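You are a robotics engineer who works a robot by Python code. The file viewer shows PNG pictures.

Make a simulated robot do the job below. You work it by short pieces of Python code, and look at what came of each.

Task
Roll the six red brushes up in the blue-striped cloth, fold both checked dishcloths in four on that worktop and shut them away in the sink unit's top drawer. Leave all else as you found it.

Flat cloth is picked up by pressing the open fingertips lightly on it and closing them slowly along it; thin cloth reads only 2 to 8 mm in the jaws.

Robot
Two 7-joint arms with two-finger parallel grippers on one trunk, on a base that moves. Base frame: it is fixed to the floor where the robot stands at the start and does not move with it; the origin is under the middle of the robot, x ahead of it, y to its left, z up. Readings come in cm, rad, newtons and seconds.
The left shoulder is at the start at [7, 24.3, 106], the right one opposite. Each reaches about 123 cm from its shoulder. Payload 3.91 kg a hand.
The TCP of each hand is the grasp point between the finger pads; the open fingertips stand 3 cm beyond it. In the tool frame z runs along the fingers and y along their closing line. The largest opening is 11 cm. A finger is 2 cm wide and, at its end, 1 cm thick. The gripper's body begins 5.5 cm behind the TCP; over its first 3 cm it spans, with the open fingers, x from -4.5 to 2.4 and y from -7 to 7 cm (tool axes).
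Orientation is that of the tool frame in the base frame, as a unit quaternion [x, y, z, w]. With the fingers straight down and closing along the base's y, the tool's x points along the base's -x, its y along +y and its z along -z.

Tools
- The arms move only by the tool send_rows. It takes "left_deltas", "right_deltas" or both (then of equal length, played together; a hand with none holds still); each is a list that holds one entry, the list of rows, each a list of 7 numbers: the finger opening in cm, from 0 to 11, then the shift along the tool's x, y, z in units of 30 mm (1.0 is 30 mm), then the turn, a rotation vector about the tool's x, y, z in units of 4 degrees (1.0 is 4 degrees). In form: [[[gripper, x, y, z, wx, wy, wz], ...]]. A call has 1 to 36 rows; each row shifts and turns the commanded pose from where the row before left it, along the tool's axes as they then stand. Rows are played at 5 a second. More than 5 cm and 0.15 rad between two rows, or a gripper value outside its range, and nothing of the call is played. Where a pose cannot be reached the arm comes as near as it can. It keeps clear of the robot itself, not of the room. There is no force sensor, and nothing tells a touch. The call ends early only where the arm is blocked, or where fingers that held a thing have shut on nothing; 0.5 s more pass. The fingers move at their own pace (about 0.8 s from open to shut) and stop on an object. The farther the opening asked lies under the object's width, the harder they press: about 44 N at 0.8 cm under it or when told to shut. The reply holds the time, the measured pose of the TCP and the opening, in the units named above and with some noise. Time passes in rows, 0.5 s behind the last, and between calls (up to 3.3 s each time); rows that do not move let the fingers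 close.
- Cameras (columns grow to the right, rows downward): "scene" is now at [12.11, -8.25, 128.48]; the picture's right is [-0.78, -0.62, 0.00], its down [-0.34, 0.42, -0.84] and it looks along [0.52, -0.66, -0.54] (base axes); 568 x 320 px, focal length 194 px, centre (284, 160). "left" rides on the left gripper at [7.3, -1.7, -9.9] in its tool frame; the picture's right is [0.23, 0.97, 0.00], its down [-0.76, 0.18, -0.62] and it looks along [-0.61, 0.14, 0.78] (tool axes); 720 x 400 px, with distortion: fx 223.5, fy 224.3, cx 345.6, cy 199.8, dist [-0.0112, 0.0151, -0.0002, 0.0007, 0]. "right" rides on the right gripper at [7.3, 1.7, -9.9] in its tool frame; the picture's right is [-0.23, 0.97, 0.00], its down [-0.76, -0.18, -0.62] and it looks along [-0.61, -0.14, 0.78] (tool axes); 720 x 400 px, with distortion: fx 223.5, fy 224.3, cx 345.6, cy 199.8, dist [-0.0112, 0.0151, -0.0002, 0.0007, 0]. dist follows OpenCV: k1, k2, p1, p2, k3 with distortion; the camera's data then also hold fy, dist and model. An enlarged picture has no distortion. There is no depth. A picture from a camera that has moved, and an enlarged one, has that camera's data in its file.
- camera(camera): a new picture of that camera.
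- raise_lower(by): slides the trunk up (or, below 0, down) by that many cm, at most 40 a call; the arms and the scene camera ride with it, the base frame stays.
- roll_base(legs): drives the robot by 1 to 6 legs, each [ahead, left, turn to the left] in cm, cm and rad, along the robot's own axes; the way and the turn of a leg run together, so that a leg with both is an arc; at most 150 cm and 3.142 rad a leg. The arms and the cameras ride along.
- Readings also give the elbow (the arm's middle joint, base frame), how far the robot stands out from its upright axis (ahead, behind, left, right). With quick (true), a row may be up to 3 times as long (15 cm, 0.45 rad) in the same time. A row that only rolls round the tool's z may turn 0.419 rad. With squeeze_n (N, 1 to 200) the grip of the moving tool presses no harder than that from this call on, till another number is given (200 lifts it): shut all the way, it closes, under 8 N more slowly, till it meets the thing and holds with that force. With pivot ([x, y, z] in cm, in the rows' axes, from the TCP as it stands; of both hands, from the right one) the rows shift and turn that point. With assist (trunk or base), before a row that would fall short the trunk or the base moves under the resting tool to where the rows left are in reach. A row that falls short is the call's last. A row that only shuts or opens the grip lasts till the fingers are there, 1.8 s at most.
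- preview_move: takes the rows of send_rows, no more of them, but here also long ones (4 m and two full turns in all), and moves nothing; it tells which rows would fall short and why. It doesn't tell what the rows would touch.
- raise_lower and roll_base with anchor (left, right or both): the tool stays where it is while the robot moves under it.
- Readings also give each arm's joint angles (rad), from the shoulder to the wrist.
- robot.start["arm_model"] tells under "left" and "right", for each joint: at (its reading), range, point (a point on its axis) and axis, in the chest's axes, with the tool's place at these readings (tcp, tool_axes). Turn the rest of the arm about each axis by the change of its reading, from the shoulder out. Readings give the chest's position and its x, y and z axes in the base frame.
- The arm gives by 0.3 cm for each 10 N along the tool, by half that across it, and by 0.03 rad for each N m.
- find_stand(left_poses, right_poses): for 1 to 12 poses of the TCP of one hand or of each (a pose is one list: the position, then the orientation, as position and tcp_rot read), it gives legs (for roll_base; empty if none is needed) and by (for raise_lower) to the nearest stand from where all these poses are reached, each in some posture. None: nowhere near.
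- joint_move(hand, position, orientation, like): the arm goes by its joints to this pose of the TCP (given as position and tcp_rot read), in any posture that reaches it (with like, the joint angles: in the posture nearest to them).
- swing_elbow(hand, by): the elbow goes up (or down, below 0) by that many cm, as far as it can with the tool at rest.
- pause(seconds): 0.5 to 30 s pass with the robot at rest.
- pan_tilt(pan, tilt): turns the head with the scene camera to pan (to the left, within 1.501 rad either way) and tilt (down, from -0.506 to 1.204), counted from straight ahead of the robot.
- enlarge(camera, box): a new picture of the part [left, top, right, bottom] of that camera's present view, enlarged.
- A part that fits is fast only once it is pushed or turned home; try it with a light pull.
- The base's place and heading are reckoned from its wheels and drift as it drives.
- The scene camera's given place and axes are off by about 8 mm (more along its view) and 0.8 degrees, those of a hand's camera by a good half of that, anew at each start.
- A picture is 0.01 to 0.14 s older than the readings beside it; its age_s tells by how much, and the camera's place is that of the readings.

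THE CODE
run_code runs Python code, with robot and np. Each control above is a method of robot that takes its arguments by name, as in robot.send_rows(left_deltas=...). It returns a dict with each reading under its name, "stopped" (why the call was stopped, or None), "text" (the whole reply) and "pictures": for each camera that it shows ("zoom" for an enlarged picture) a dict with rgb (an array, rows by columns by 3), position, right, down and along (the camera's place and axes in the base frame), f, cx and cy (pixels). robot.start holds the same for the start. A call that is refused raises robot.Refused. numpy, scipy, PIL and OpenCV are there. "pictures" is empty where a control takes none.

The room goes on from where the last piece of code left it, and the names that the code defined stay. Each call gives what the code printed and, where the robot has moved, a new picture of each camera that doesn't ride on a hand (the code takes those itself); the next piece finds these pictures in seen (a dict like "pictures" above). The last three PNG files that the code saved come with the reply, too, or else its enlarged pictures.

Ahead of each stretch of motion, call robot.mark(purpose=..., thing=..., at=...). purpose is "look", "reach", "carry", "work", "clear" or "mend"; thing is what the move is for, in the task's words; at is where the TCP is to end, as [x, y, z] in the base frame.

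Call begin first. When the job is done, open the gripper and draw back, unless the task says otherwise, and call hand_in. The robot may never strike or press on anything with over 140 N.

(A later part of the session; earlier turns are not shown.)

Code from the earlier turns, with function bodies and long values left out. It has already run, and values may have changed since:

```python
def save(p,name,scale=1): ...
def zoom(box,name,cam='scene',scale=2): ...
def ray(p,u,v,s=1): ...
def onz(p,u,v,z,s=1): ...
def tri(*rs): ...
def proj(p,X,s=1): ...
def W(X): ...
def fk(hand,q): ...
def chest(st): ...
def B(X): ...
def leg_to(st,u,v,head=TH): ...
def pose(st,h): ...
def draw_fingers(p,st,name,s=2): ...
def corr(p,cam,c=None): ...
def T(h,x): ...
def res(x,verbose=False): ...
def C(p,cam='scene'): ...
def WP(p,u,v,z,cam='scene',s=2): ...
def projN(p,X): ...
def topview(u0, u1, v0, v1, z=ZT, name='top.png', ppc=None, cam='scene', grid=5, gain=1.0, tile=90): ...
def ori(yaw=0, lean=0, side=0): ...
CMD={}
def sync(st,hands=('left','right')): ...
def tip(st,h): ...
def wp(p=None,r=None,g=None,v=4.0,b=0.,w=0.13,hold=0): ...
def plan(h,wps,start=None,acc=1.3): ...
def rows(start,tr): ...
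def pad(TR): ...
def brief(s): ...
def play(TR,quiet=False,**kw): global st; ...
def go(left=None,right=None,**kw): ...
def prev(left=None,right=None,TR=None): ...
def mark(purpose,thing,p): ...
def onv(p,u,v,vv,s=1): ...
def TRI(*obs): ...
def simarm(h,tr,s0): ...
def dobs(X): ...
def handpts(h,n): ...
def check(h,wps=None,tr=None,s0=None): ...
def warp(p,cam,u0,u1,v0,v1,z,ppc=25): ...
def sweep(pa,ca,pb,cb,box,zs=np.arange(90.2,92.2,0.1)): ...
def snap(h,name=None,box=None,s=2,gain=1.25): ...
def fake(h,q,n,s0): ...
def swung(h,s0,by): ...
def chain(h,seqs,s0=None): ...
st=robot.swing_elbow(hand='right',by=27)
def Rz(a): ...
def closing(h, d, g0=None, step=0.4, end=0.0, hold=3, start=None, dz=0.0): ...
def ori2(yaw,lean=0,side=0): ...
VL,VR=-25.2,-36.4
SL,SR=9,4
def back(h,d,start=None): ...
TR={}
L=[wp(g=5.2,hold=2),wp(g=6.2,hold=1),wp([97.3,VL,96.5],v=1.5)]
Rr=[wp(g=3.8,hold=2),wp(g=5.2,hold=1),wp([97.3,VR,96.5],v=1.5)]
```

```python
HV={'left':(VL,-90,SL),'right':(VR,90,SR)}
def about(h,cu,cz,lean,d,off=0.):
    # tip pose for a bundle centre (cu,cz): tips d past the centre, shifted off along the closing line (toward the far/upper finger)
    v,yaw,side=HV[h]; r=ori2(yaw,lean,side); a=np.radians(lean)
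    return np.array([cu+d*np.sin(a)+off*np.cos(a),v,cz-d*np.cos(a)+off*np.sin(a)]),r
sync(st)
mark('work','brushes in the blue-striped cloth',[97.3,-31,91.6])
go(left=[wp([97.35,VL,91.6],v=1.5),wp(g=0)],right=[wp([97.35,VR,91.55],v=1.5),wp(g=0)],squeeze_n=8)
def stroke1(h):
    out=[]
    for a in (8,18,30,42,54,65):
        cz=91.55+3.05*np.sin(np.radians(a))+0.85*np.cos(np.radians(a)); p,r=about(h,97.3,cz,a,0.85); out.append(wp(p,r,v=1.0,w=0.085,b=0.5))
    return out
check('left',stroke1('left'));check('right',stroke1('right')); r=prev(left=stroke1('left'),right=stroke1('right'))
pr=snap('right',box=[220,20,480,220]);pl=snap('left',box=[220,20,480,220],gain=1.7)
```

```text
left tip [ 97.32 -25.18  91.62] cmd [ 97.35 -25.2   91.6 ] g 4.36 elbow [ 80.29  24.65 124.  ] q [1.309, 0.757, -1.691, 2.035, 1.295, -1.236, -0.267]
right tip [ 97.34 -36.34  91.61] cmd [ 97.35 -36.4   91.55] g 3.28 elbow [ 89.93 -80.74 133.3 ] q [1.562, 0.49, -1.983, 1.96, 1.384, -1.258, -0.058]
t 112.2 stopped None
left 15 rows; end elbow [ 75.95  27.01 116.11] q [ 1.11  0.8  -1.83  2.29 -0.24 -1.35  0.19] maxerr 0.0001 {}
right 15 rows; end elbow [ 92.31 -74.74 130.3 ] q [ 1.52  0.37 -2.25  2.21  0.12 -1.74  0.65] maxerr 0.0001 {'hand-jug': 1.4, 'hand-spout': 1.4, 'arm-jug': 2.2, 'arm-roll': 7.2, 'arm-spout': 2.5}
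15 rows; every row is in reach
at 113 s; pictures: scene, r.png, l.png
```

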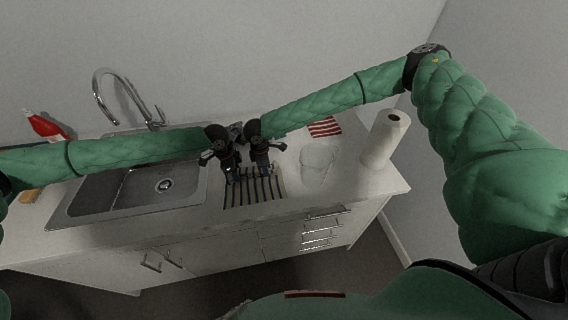

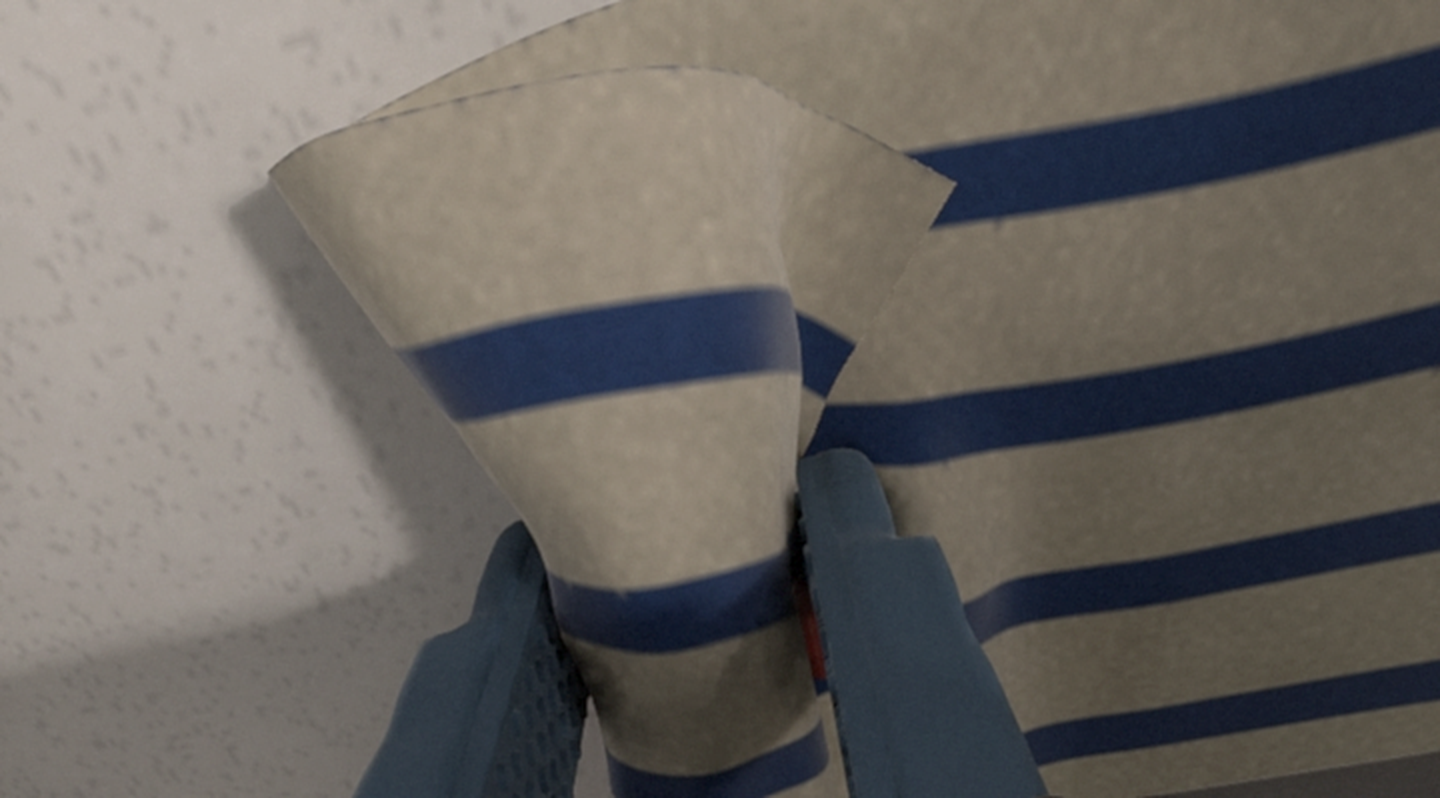

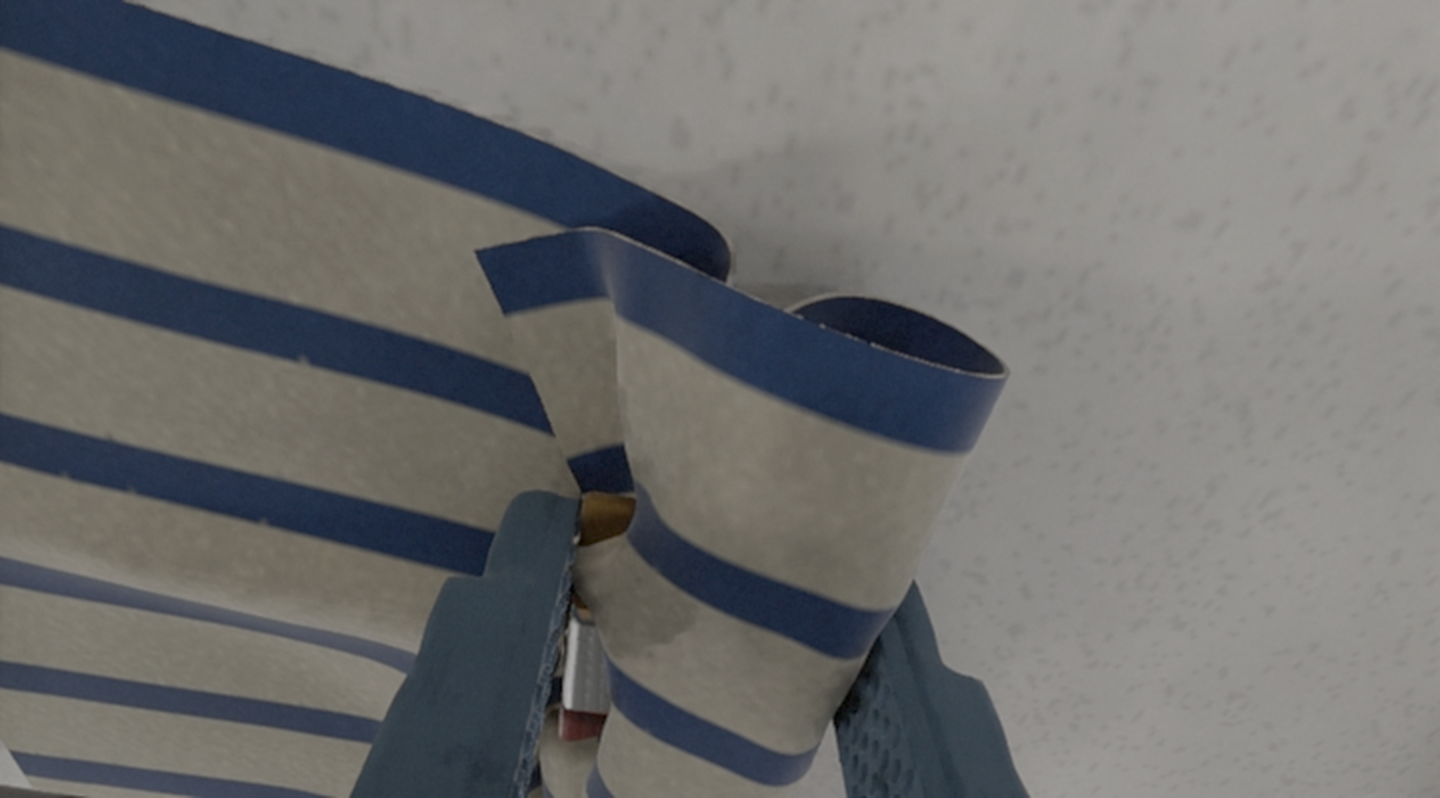

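```python
def stroke1(h,cu1=97.3,dv=0,top=65):
    out=[]
    for a in (8,18,30,42,54,top):
        f=a/top; cz=91.55+3.05*np.sin(np.radians(a))+0.85*np.cos(np.radians(a)); p,r=about(h,97.3+(cu1-97.3)*f,cz,a,0.85); p[1]+=dv*min(1,f*1.5); out.append(wp(p,r,v=1.0,w=0.085,b=0.5))
    return out
for cu,dv,top,sw in [(97.3,1,62,0),(95.5,1,62,0),(95.5,1,62,8),(100,1,62,0),(95.5,0,62,8)]:
    print(cu,dv,top,sw,end=' '); check('right',stroke1('right',cu,dv,top),s0=swung('right',st,sw) if sw else st)
```

```text
97.3 1 62 0 right 15 rows; end elbow [ 92.56 -74.12 130.81] q [ 1.53  0.36 -2.23  2.2   0.19 -1.71  0.64] maxerr 0.0001 {'hand-jug': 1.9, 'hand-spout': 2.2, 'arm-jug': 3.0, 'arm-roll': 7.8, 'arm-spout': 3.1}
95.5 1 62 0 right 15 rows; end elbow [ 92.7  -73.56 130.52] q [ 1.52  0.35 -2.24  2.23  0.18 -1.75  0.66] maxerr 0.0001 {'hand-jug': 1.9, 'hand-spout': 2.1, 'arm-jug': 3.3, 'arm-roll': 7.7, 'arm-spout': 3.7}
95.5 1 62 8 right 15 rows; end elbow [ 94.42 -66.83 137.96] q [ 1.67  0.22 -2.4   2.23  0.3  -1.7   0.87] maxerr 0.0001 {'hand-jug': 1.9, 'hand-spout': 2.1, 'arm-jug': 5.9, 'arm-spout': 5.8}
100 1 62 0 right 15 rows; end elbow [ 92.36 -74.81 131.15] q [ 1.53  0.38 -2.22  2.16  0.19 -1.66  0.62] maxerr 0.0001 {'hand-jug': 2.0, 'hand-spout': 2.4, 'arm-jug': 2.3, 'arm-spout': 2.2}
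95.5 0 62 8 right 15 rows; end elbow [ 94.21 -68.08 137.81] q [ 1.67  0.24 -2.4   2.24  0.28 -1.7   0.86] maxerr 0.0001 {'hand-jug': 1.4, 'hand-spout': 1.4, 'arm-jug': 5.3, 'arm-spout': 5.4}
at 113 s; pictures: none, as the robot has not moved
```

```python
go(left=stroke1('left',96.3,0.8,62),right=stroke1('right',96.3,0.8,62))
HV={'left':(VL+0.8,-90,SL),'right':(VR+0.8,90,SR)}
pr=snap('right',box=[220,20,480,220]);pl=snap('left',box=[220,20,480,220],gain=1.7)
a7=snap('scene','z1.png',box=[205,150,345,215],gain=1.6)
```

```text
left tip [ 97.02 -24.41  94.21] cmd [ 97.05 -24.4   94.24] g 4.33 elbow [ 74.44  27.52 116.6 ] q [1.098, 0.831, -1.812, 2.311, -0.197, -1.332, 0.178]
right tip [ 97.06 -35.58  94.24] cmd [ 97.05 -35.6   94.24] g 3.26 elbow [ 92.02 -74.56 130.3 ] q [1.518, 0.358, -2.238, 2.217, 0.176, -1.74, 0.656]
t 119.7 stopped None
at 121 s; pictures: scene, r.png, l.png, z1.png
```

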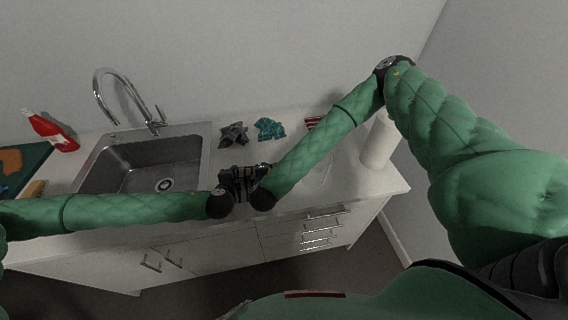

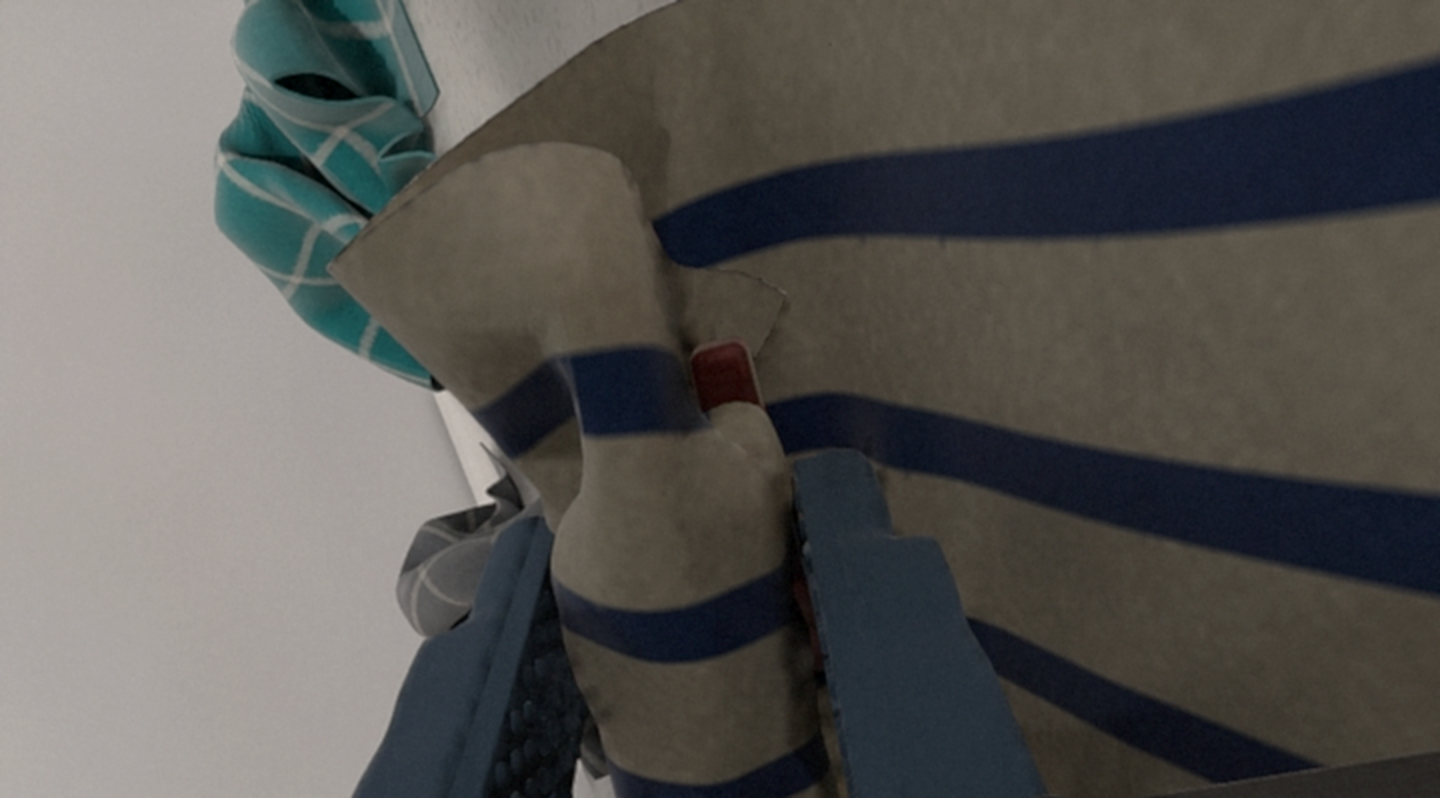

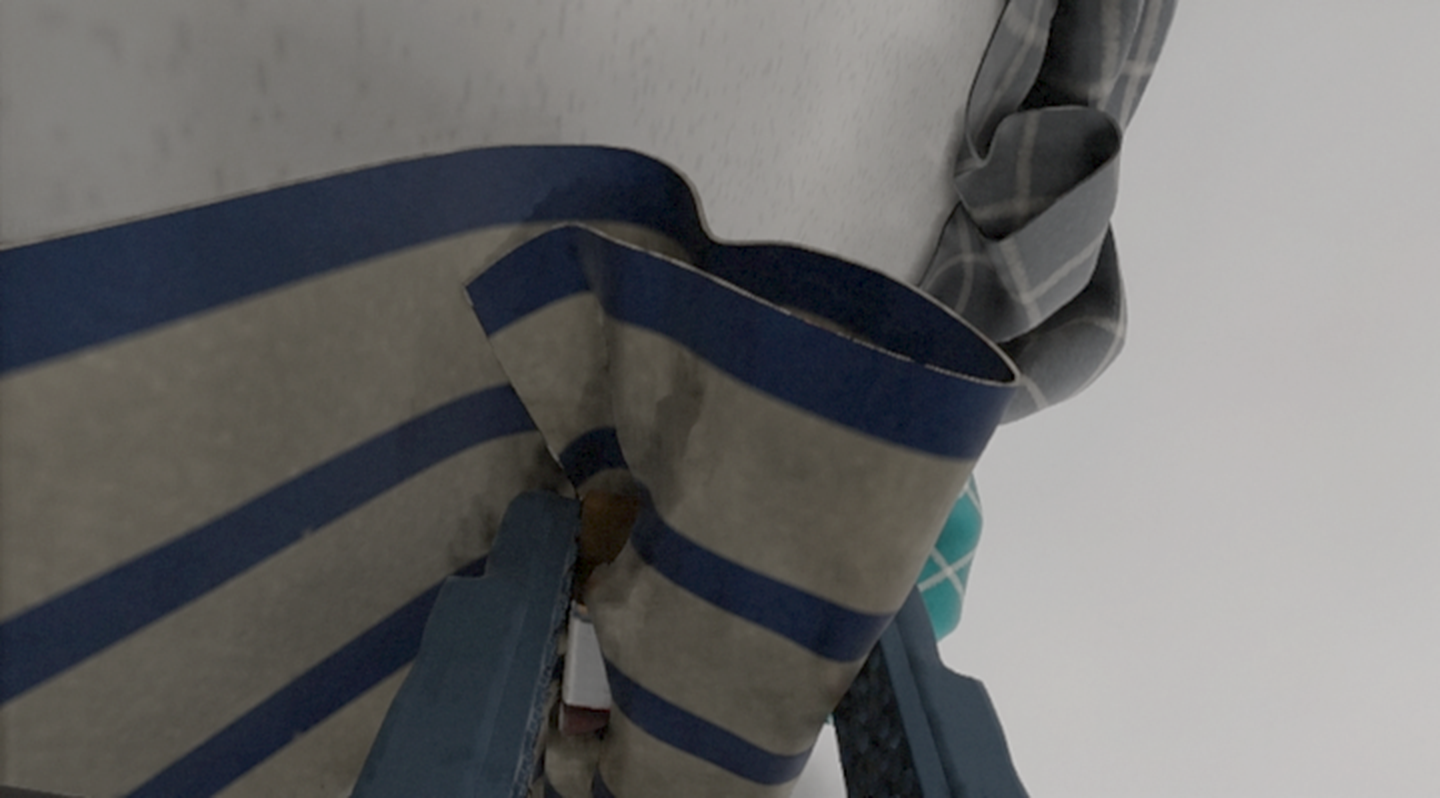

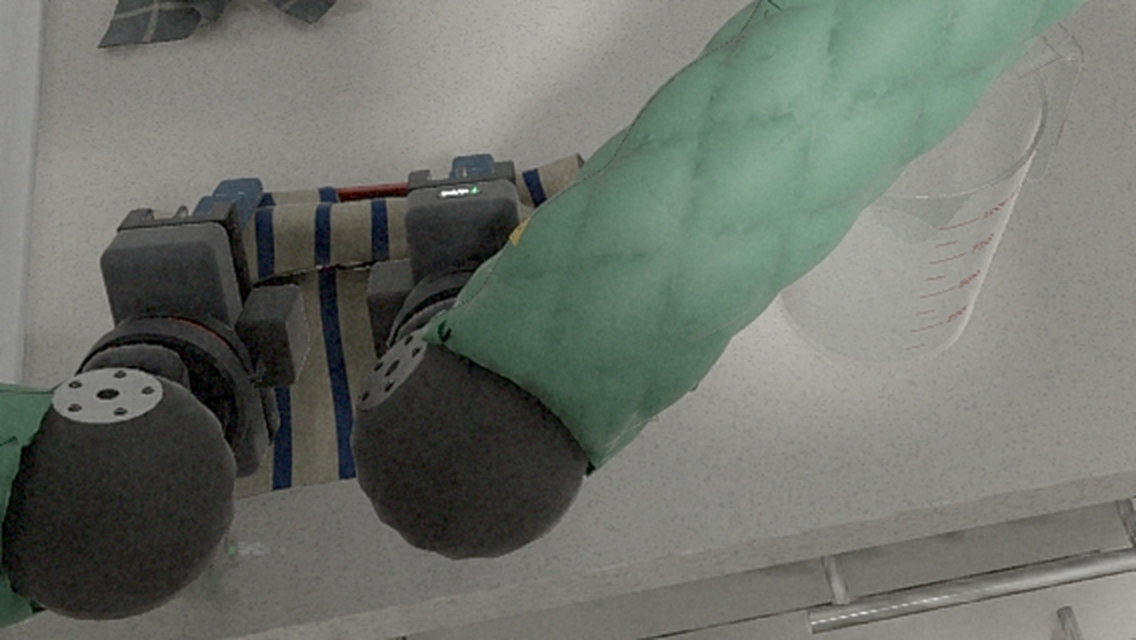

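```python
a7=snap('scene','z1.png',box=[226,160,280,186],gain=1.9)
pr2=snap('right',box=[280,60,420,230],gain=1.8)
pl2=snap('left',box=[280,90,420,230],gain=2.0)
```

```text
at 126 s; pictures: z1.png, r.png, l.png
```

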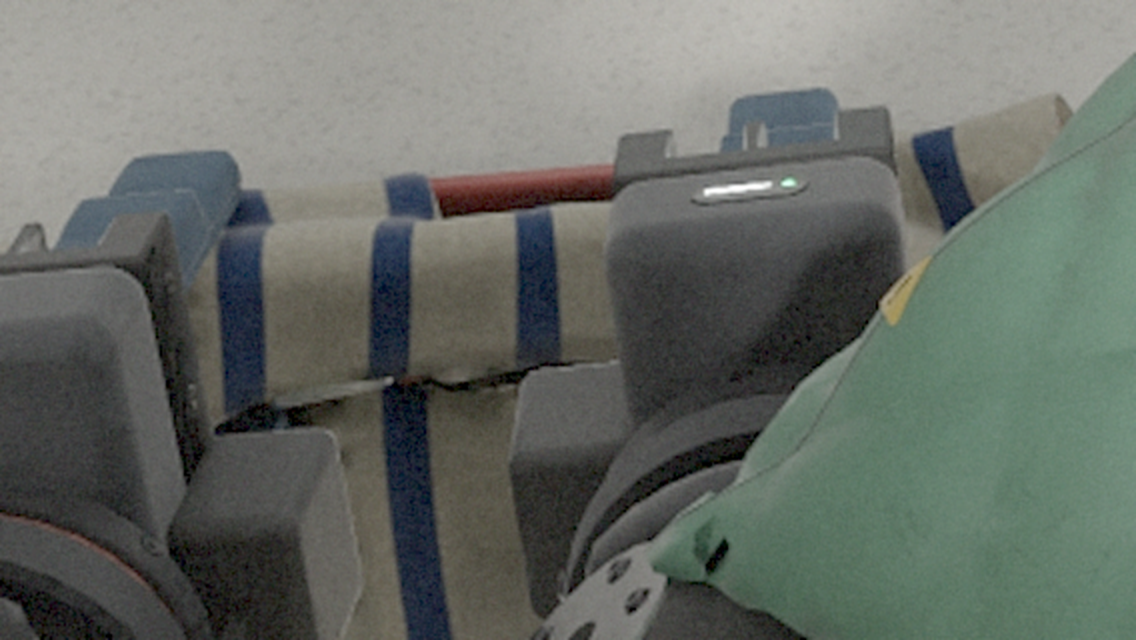

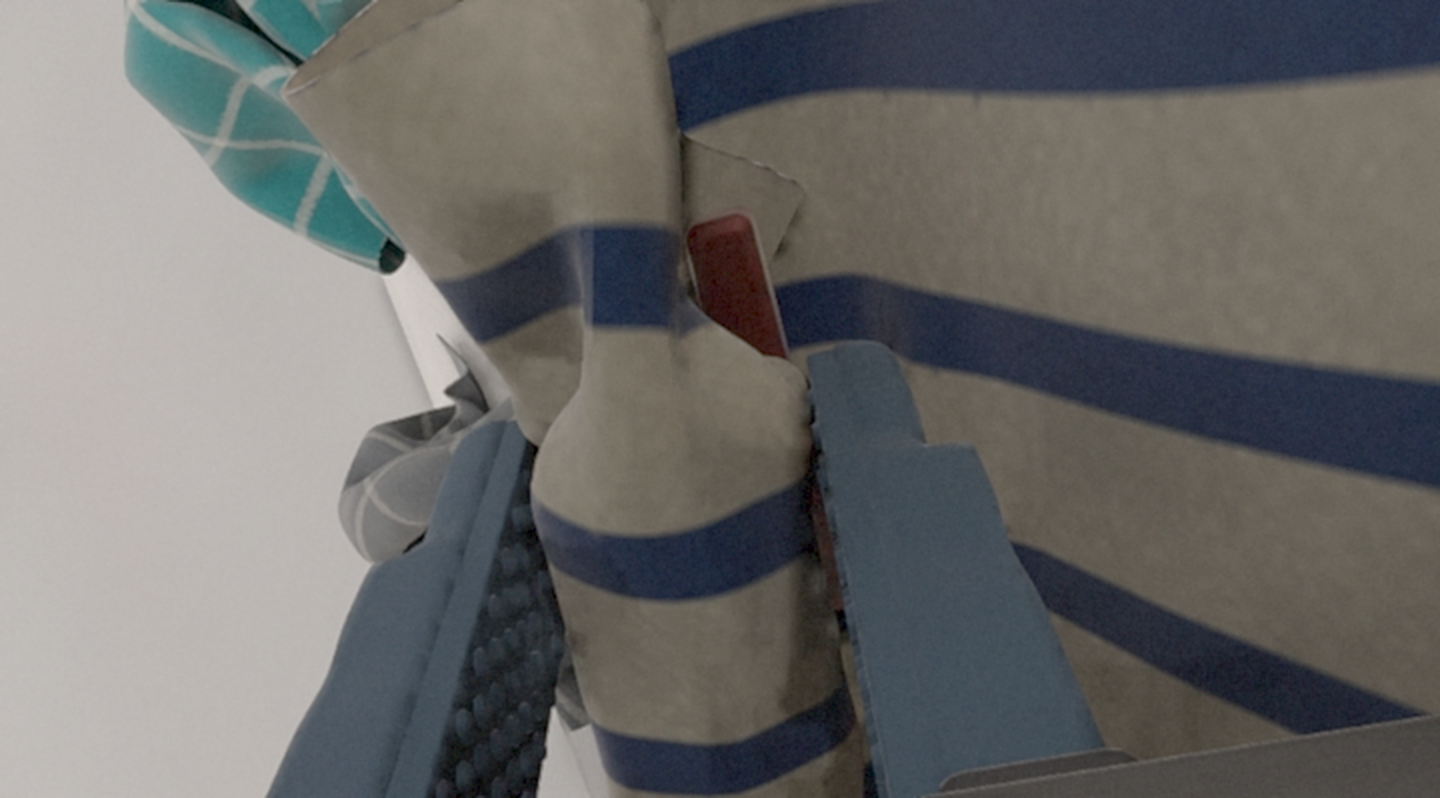

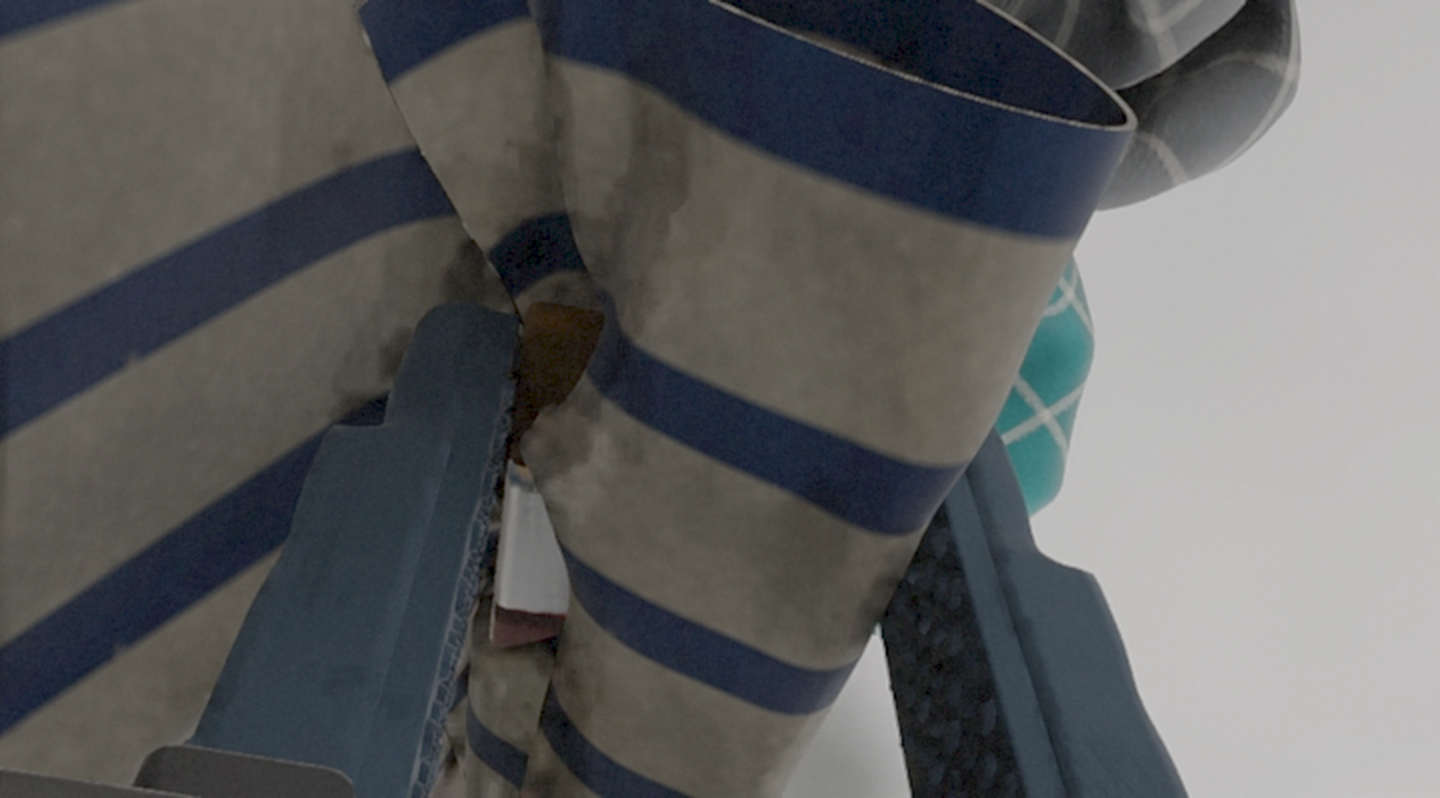

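```python
import time; t0=time.time()
def unstroke(h,g):
    out=[]
    for a in (45,28,12,0):
        cz=91.6+3.05*np.sin(np.radians(a))+0.85*np.cos(np.radians(a)); p,r=about(h,96.3+(62-a)/62*1.5,cz,a,0.85); out.append(wp(p,r,v=1.5,w=0.14,b=0.5))
    return out+[wp(g=g,hold=2),wp(out[-1]['p']+[0,0,7],v=2.5)]
mark('mend','brushes in the blue-striped cloth',[97.8,-30,98])
go(left=unstroke('left',6.2),right=unstroke('right',5.4))
pr=snap('right',box=[220,20,480,220],gain=1.5);pl=snap('left',box=[220,20,480,220],gain=1.8)
a7=snap('scene','z1.png',box=[214,156,294,205],gain=1.8); print(time.time()-t0)
```

```text
left tip [ 97.75 -24.51  98.71] cmd [ 97.8 -24.4  98.6] g 6.25 elbow [ 80.19  25.69 128.2 ] q [1.393, 0.784, -1.662, 2.08, 1.381, -1.288, -0.269]
right tip [ 97.77 -35.62  98.65] cmd [ 97.8 -35.6  98.6] g 5.37 elbow [ 89.83 -81.   137.8 ] q [1.639, 0.496, -1.939, 1.995, 1.464, -1.307, -0.054]
t 130.3 stopped None
30.10165023803711
at 130 s; pictures: scene, r.png, l.png, z1.png
```

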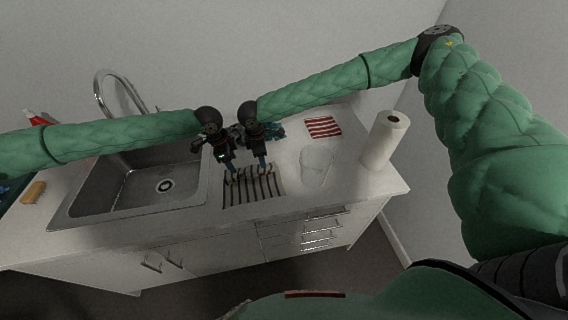

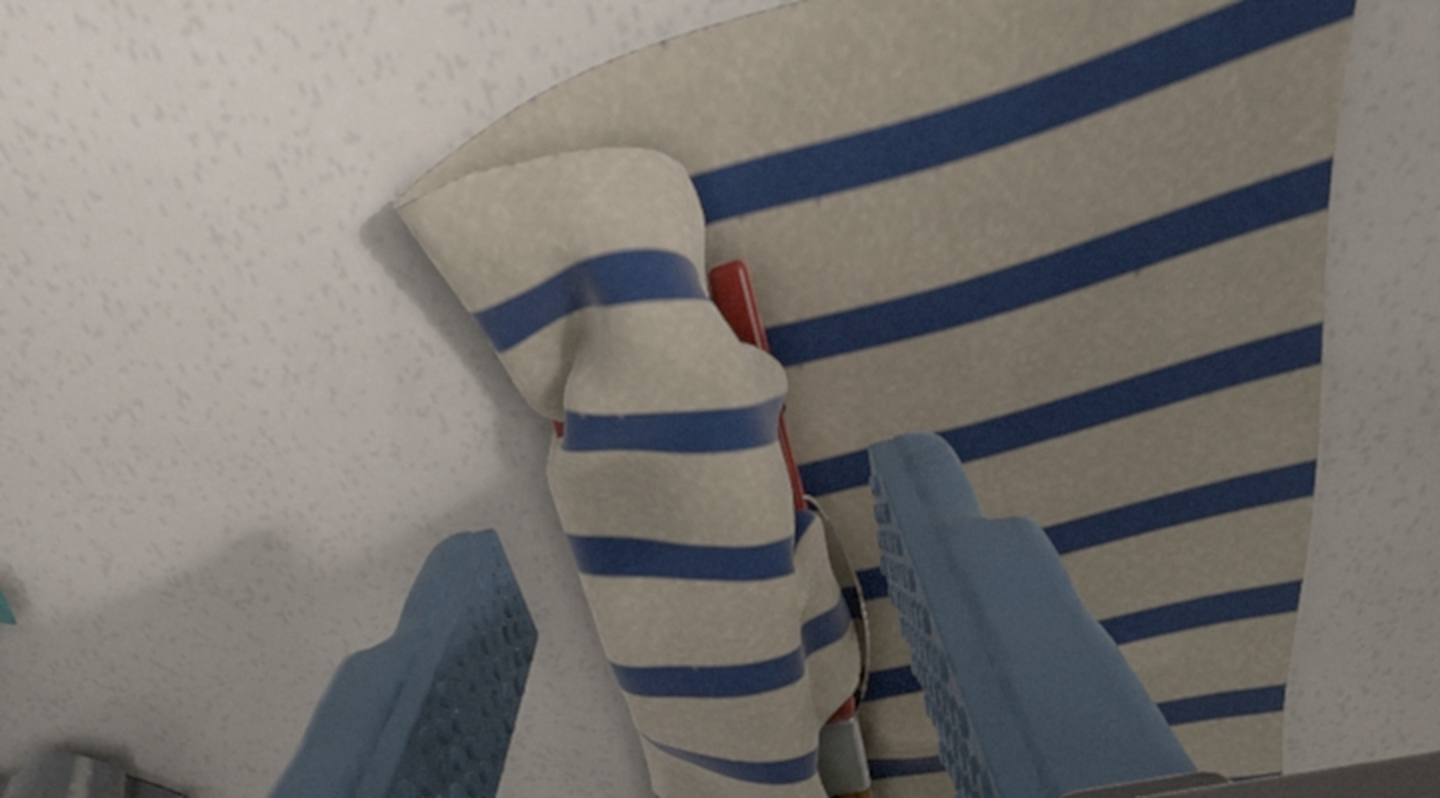

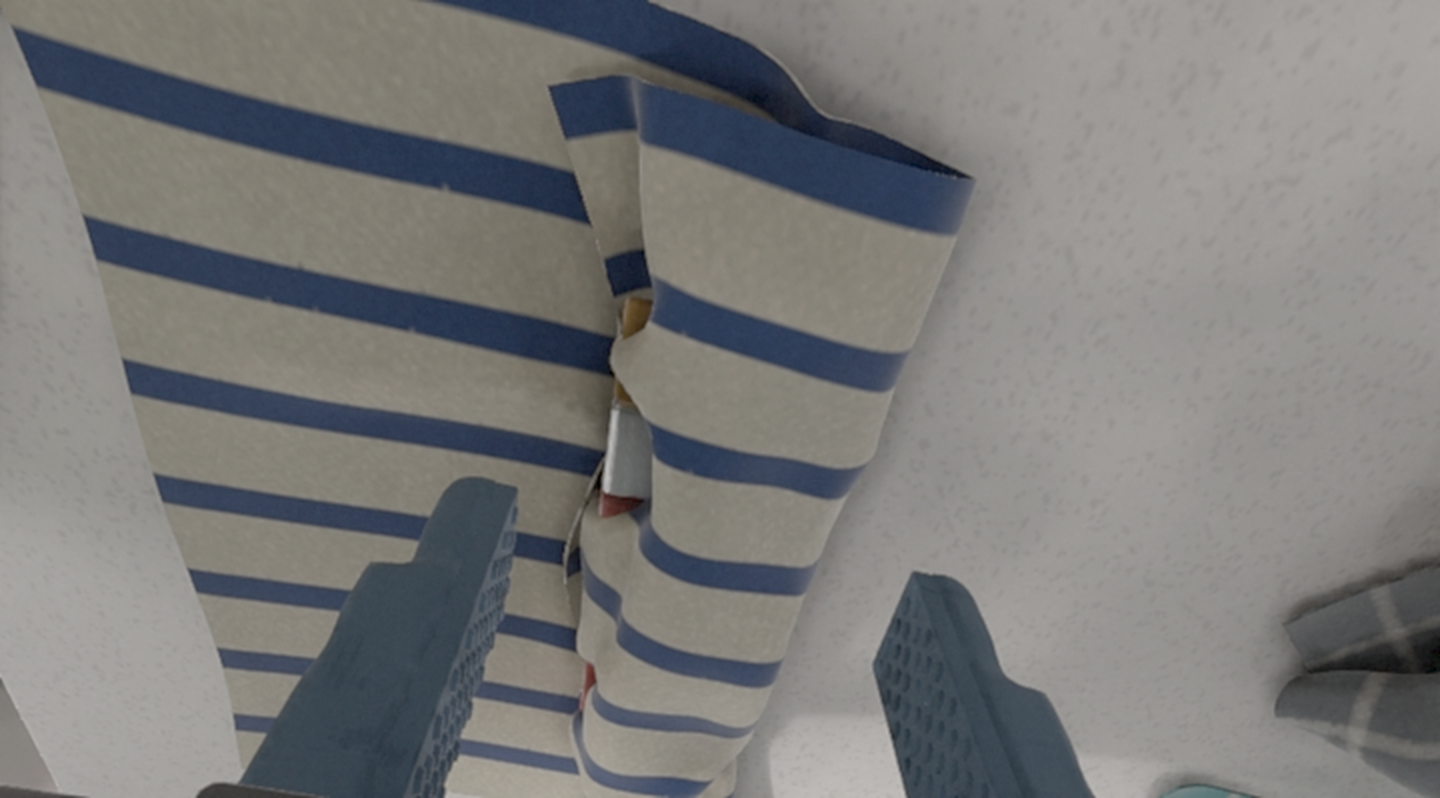

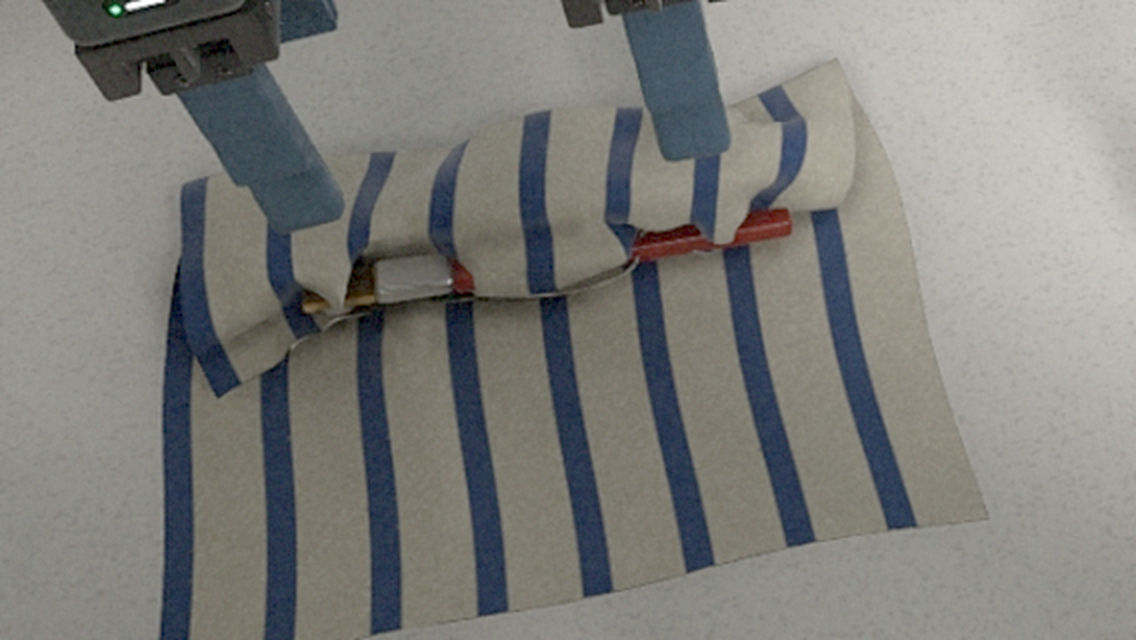

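```python
print('L corner',TRI(('left',pl,551,86),('scene',a7,219,397)))
print('L corner2',TRI(('left',pl,566,138),('scene',a7,242,382)))
print('L crease',TRI(('left',pl,973,179),('scene',a7,183,184)))
print('R crease',TRI(('right',pr,395,205),('scene',a7,835,59)))
print('b2 end',TRI(('right',pr,727,266),('scene',a7,789,216)))
print('R stripe hump',TRI(('right',pr,575,265),('scene',a7,806,122)),TRI(('right',pr,578,310),('scene',a7,782,120)))
print('R stripe front',TRI(('right',pr,705,298),('scene',a7,752,208)))
print('near corner',WP(a7,988,518,91.05))
def curve(pa,ca,pb,cb,pts_a,poly_b):
    # match points of picture a to a polyline in picture b by the epipolar distance
    P=np.array(poly_b,float); t=np.linspace(0,len(P)-1,200); Q=np.c_[np.interp(t,range(len(P)),P[:,0]),np.interp(t,range(len(P)),P[:,1])]
    rb=[ray(corr(pb,cb),*q,2) for q in Q]
    for uv in pts_a:
        ra=ray(corr(pa,ca),*uv,2); best=min((tri(ra,r) for r in rb),key=lambda x:x[1][0]); print(uv,W(best[0]),best[1][0])
curve(pr,'right',a7,'scene',[(450,180),(520,158),(580,150),(640,150),(680,165),(700,200)],[(835,59),(850,90),(856,130),(853,175),(840,205),(812,209)])
curve(pl,'left',a7,'scene',[(590,80),(633,77),(750,112),(870,148)],[(219,397),(195,350),(182,322),(186,270),(180,220),(183,184)])
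```

```text
L corner (array([ 93.55, -20.29,  91.09]), [0.05, 0.05])
L corner2 (array([ 93.91, -21.01,  91.18]), [0.05, 0.05])
L crease (array([100.97, -19.48,  92.65]), [0.13, 0.13])
R crease (array([102.32, -40.68,  92.52]), [0.02, 0.02])
b2 end (array([ 96.68, -38.28,  91.76]), [0.05, 0.05])
R stripe hump (array([ 99.27, -39.19,  93.22]), [0.14, 0.14]) (array([ 99.43, -38.45,  93.3 ]), [0.12, 0.12])
R stripe front (array([ 97.32, -37.46,  91.47]), [0.26, 0.26])
near corner [ 85.04 -42.6   91.05]
(450, 180) [101.03 -40.8   93.14] 0.0
(520, 158) [ 99.52 -40.82  94.21] 0.0
(580, 150) [ 98.36 -40.72  95.5 ] 0.0
(640, 150) [ 97.37 -40.55  96.95] 0.0
(680, 165) [ 96.81 -40.31  98.3 ] 0.0
(700, 200) [ 96.96 -39.41  91.56] 0.0
(590, 80) [ 94.3  -19.91  91.78] 0.0
(633, 77) [ 95.02 -19.62  92.13] 0.0
(750, 112) [ 97.03 -19.54  92.6 ] 0.01
(870, 148) [ 99.07 -19.45  93.11] 0.0
at 130 s; pictures: none, as the robot has not moved
```

```python
sync(st)
L=[wp([94.5,-20.7,95.5],ori2(-90,0,0),g=2.8,b=1.5),wp([94.4,-20.7,91.5],v=1.2)]
Rr=[wp([98.2,-39.5,96],ori2(90,0,15),g=3.6,b=1.5),wp([98.2,-40.3,92.0],v=1.2)]
check('left',L);check('right',Rr)
mark('mend','blue-striped cloth',[98.2,-40.3,92])
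go(left=L,right=Rr)
pr=snap('right',box=[250,60,450,220],gain=1.5);pl=snap('left',box=[250,60,450,220],gain=1.8)
a7=snap('scene','z1.png',box=[214,156,294,205],gain=1.8)
```

```text
left 7 rows; end elbow [ 80.24  26.33 125.85] q [ 1.35  0.79 -1.77  2.1   1.25 -1.36 -0.21] maxerr 0.0001 {}
right 7 rows; end elbow [ 91.15 -78.7  136.02] q [ 1.61  0.46 -2.05  1.93  1.41 -1.38 -0.06] maxerr 0.0001 {'hand-jug': 2.7, 'hand-spout': 5.7}
left tip [ 94.43 -20.59  91.4 ] cmd [ 94.4 -20.7  91.5] g 2.84 elbow [ 79.53  25.96 125.7 ] q [1.358, 0.791, -1.761, 2.105, 1.253, -1.358, -0.213]
right tip [ 98.2  -40.24  91.88] cmd [ 98.2 -40.3  92. ] g 3.76 elbow [ 90.47 -79.43 135.6 ] q [1.616, 0.461, -2.047, 1.941, 1.41, -1.388, -0.052]
t 132.9 stopped None
at 133 s; pictures: scene, r.png, l.png, z1.png
```

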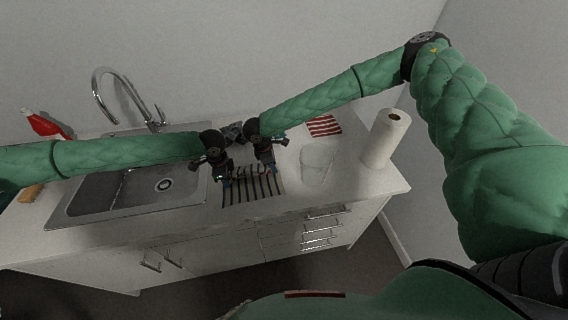

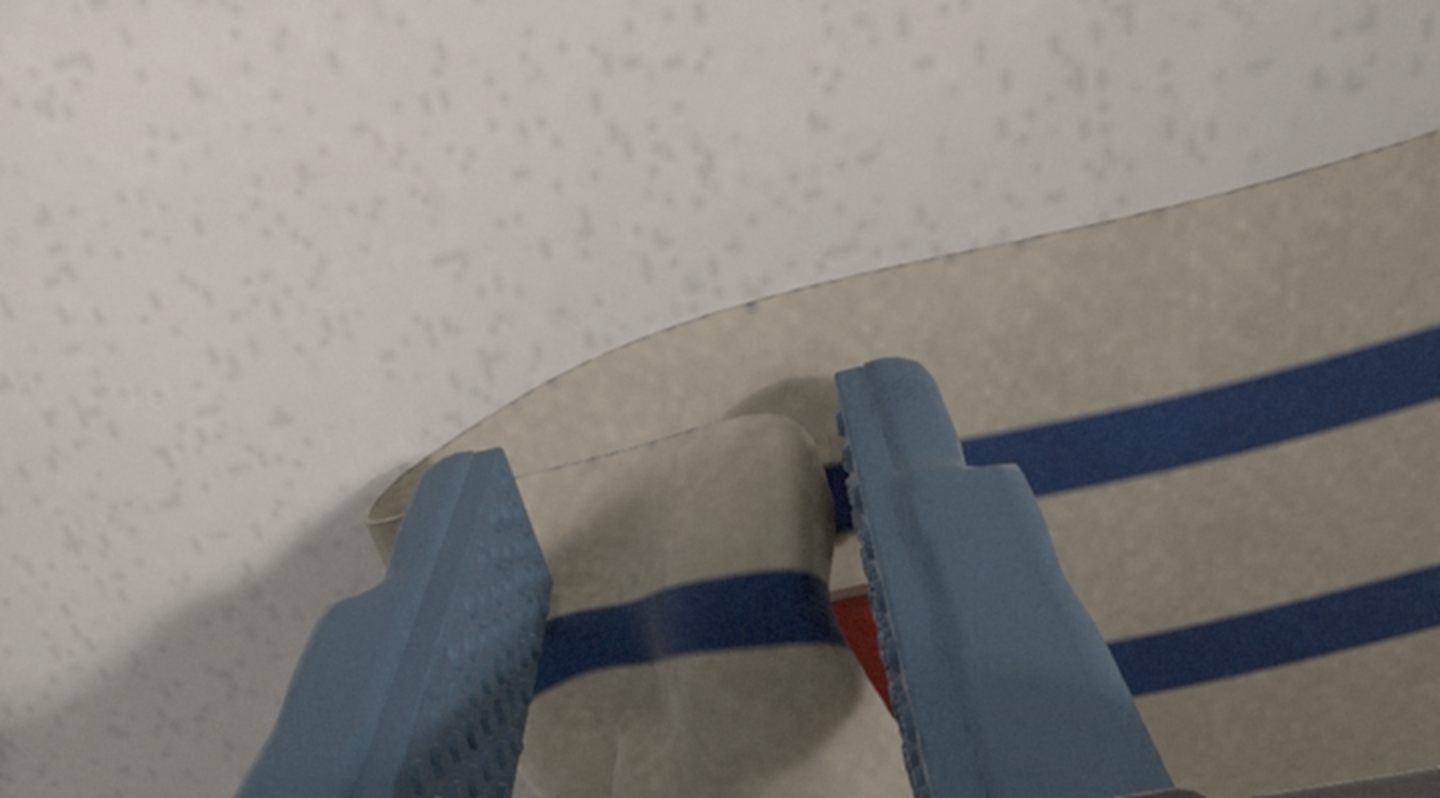

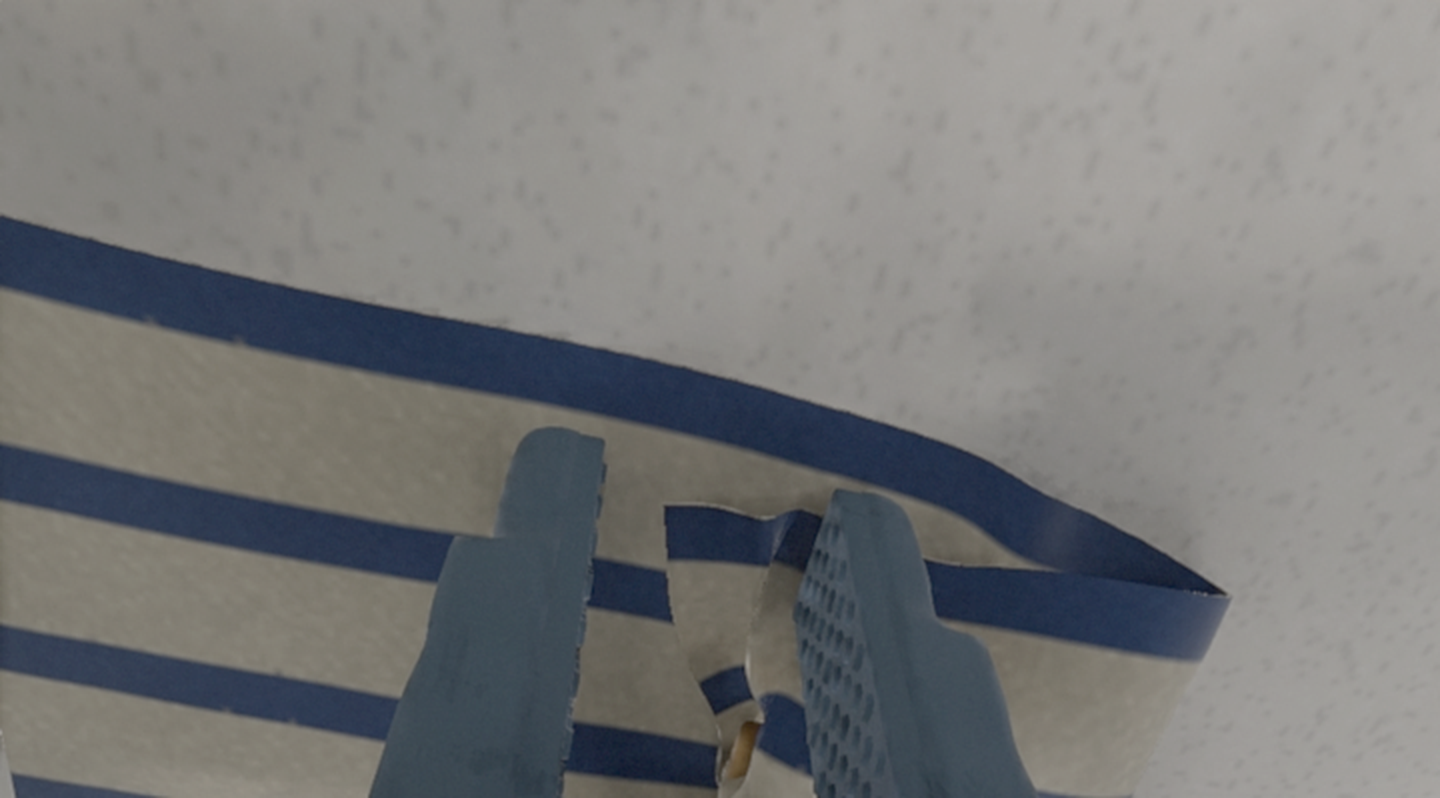

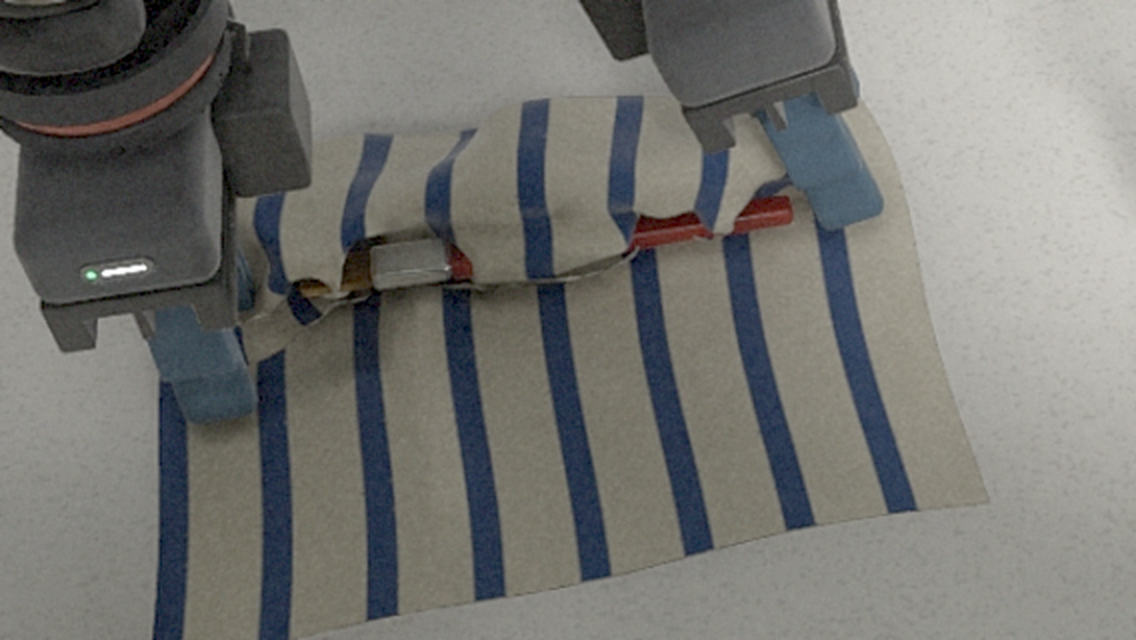

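```python
play({'left':closing('left',[0.4,0,0],hold=4,step=0.5),'right':closing('right',[0,0,0],g0=3.7,hold=4,step=0.6)},squeeze_n=20)
L=[wp([95.2,-20.3,94.5],v=1.0,b=1),wp([97.3,-19.9,97.2],v=1.0)]
Rr=[wp([98.4,-40.5,94.5],v=0.9,b=1),wp([99.6,-40.9,96.3],v=0.9)]
go(left=L,right=Rr)
pr=snap('right',box=[220,60,480,240],gain=1.5);pl=snap('left',box=[220,60,480,240],gain=1.8)
a7=snap('scene','z1.png',box=[214,150,294,199],gain=1.8)
```

```text
left tip [ 94.95 -20.63  91.42] cmd [ 94.92 -20.7   91.5 ] g 0.18 elbow [ 79.66  25.9  125.7 ] q [1.356, 0.789, -1.758, 2.094, 1.255, -1.354, -0.222]
right tip [ 98.16 -40.19  91.92] cmd [ 98.2 -40.3  92. ] g 0.2 elbow [ 90.56 -79.39 135.5 ] q [1.614, 0.459, -2.046, 1.941, 1.41, -1.391, -0.052]
t 141.4 stopped None
left tip [ 97.33 -19.87  97.13] cmd [ 97.3 -19.9  97.2] g 0.18 elbow [ 79.62  26.53 128.  ] q [1.428, 0.805, -1.698, 2.094, 1.354, -1.424, -0.265]
right tip [ 99.62 -40.81  96.2 ] cmd [ 99.6 -40.9  96.3] g 0.2 elbow [ 89.8  -80.68 137.5 ] q [1.669, 0.487, -2.004, 1.953, 1.47, -1.436, -0.094]
t 143.3 stopped None
at 144 s; pictures: scene, r.png, l.png, z1.png
```

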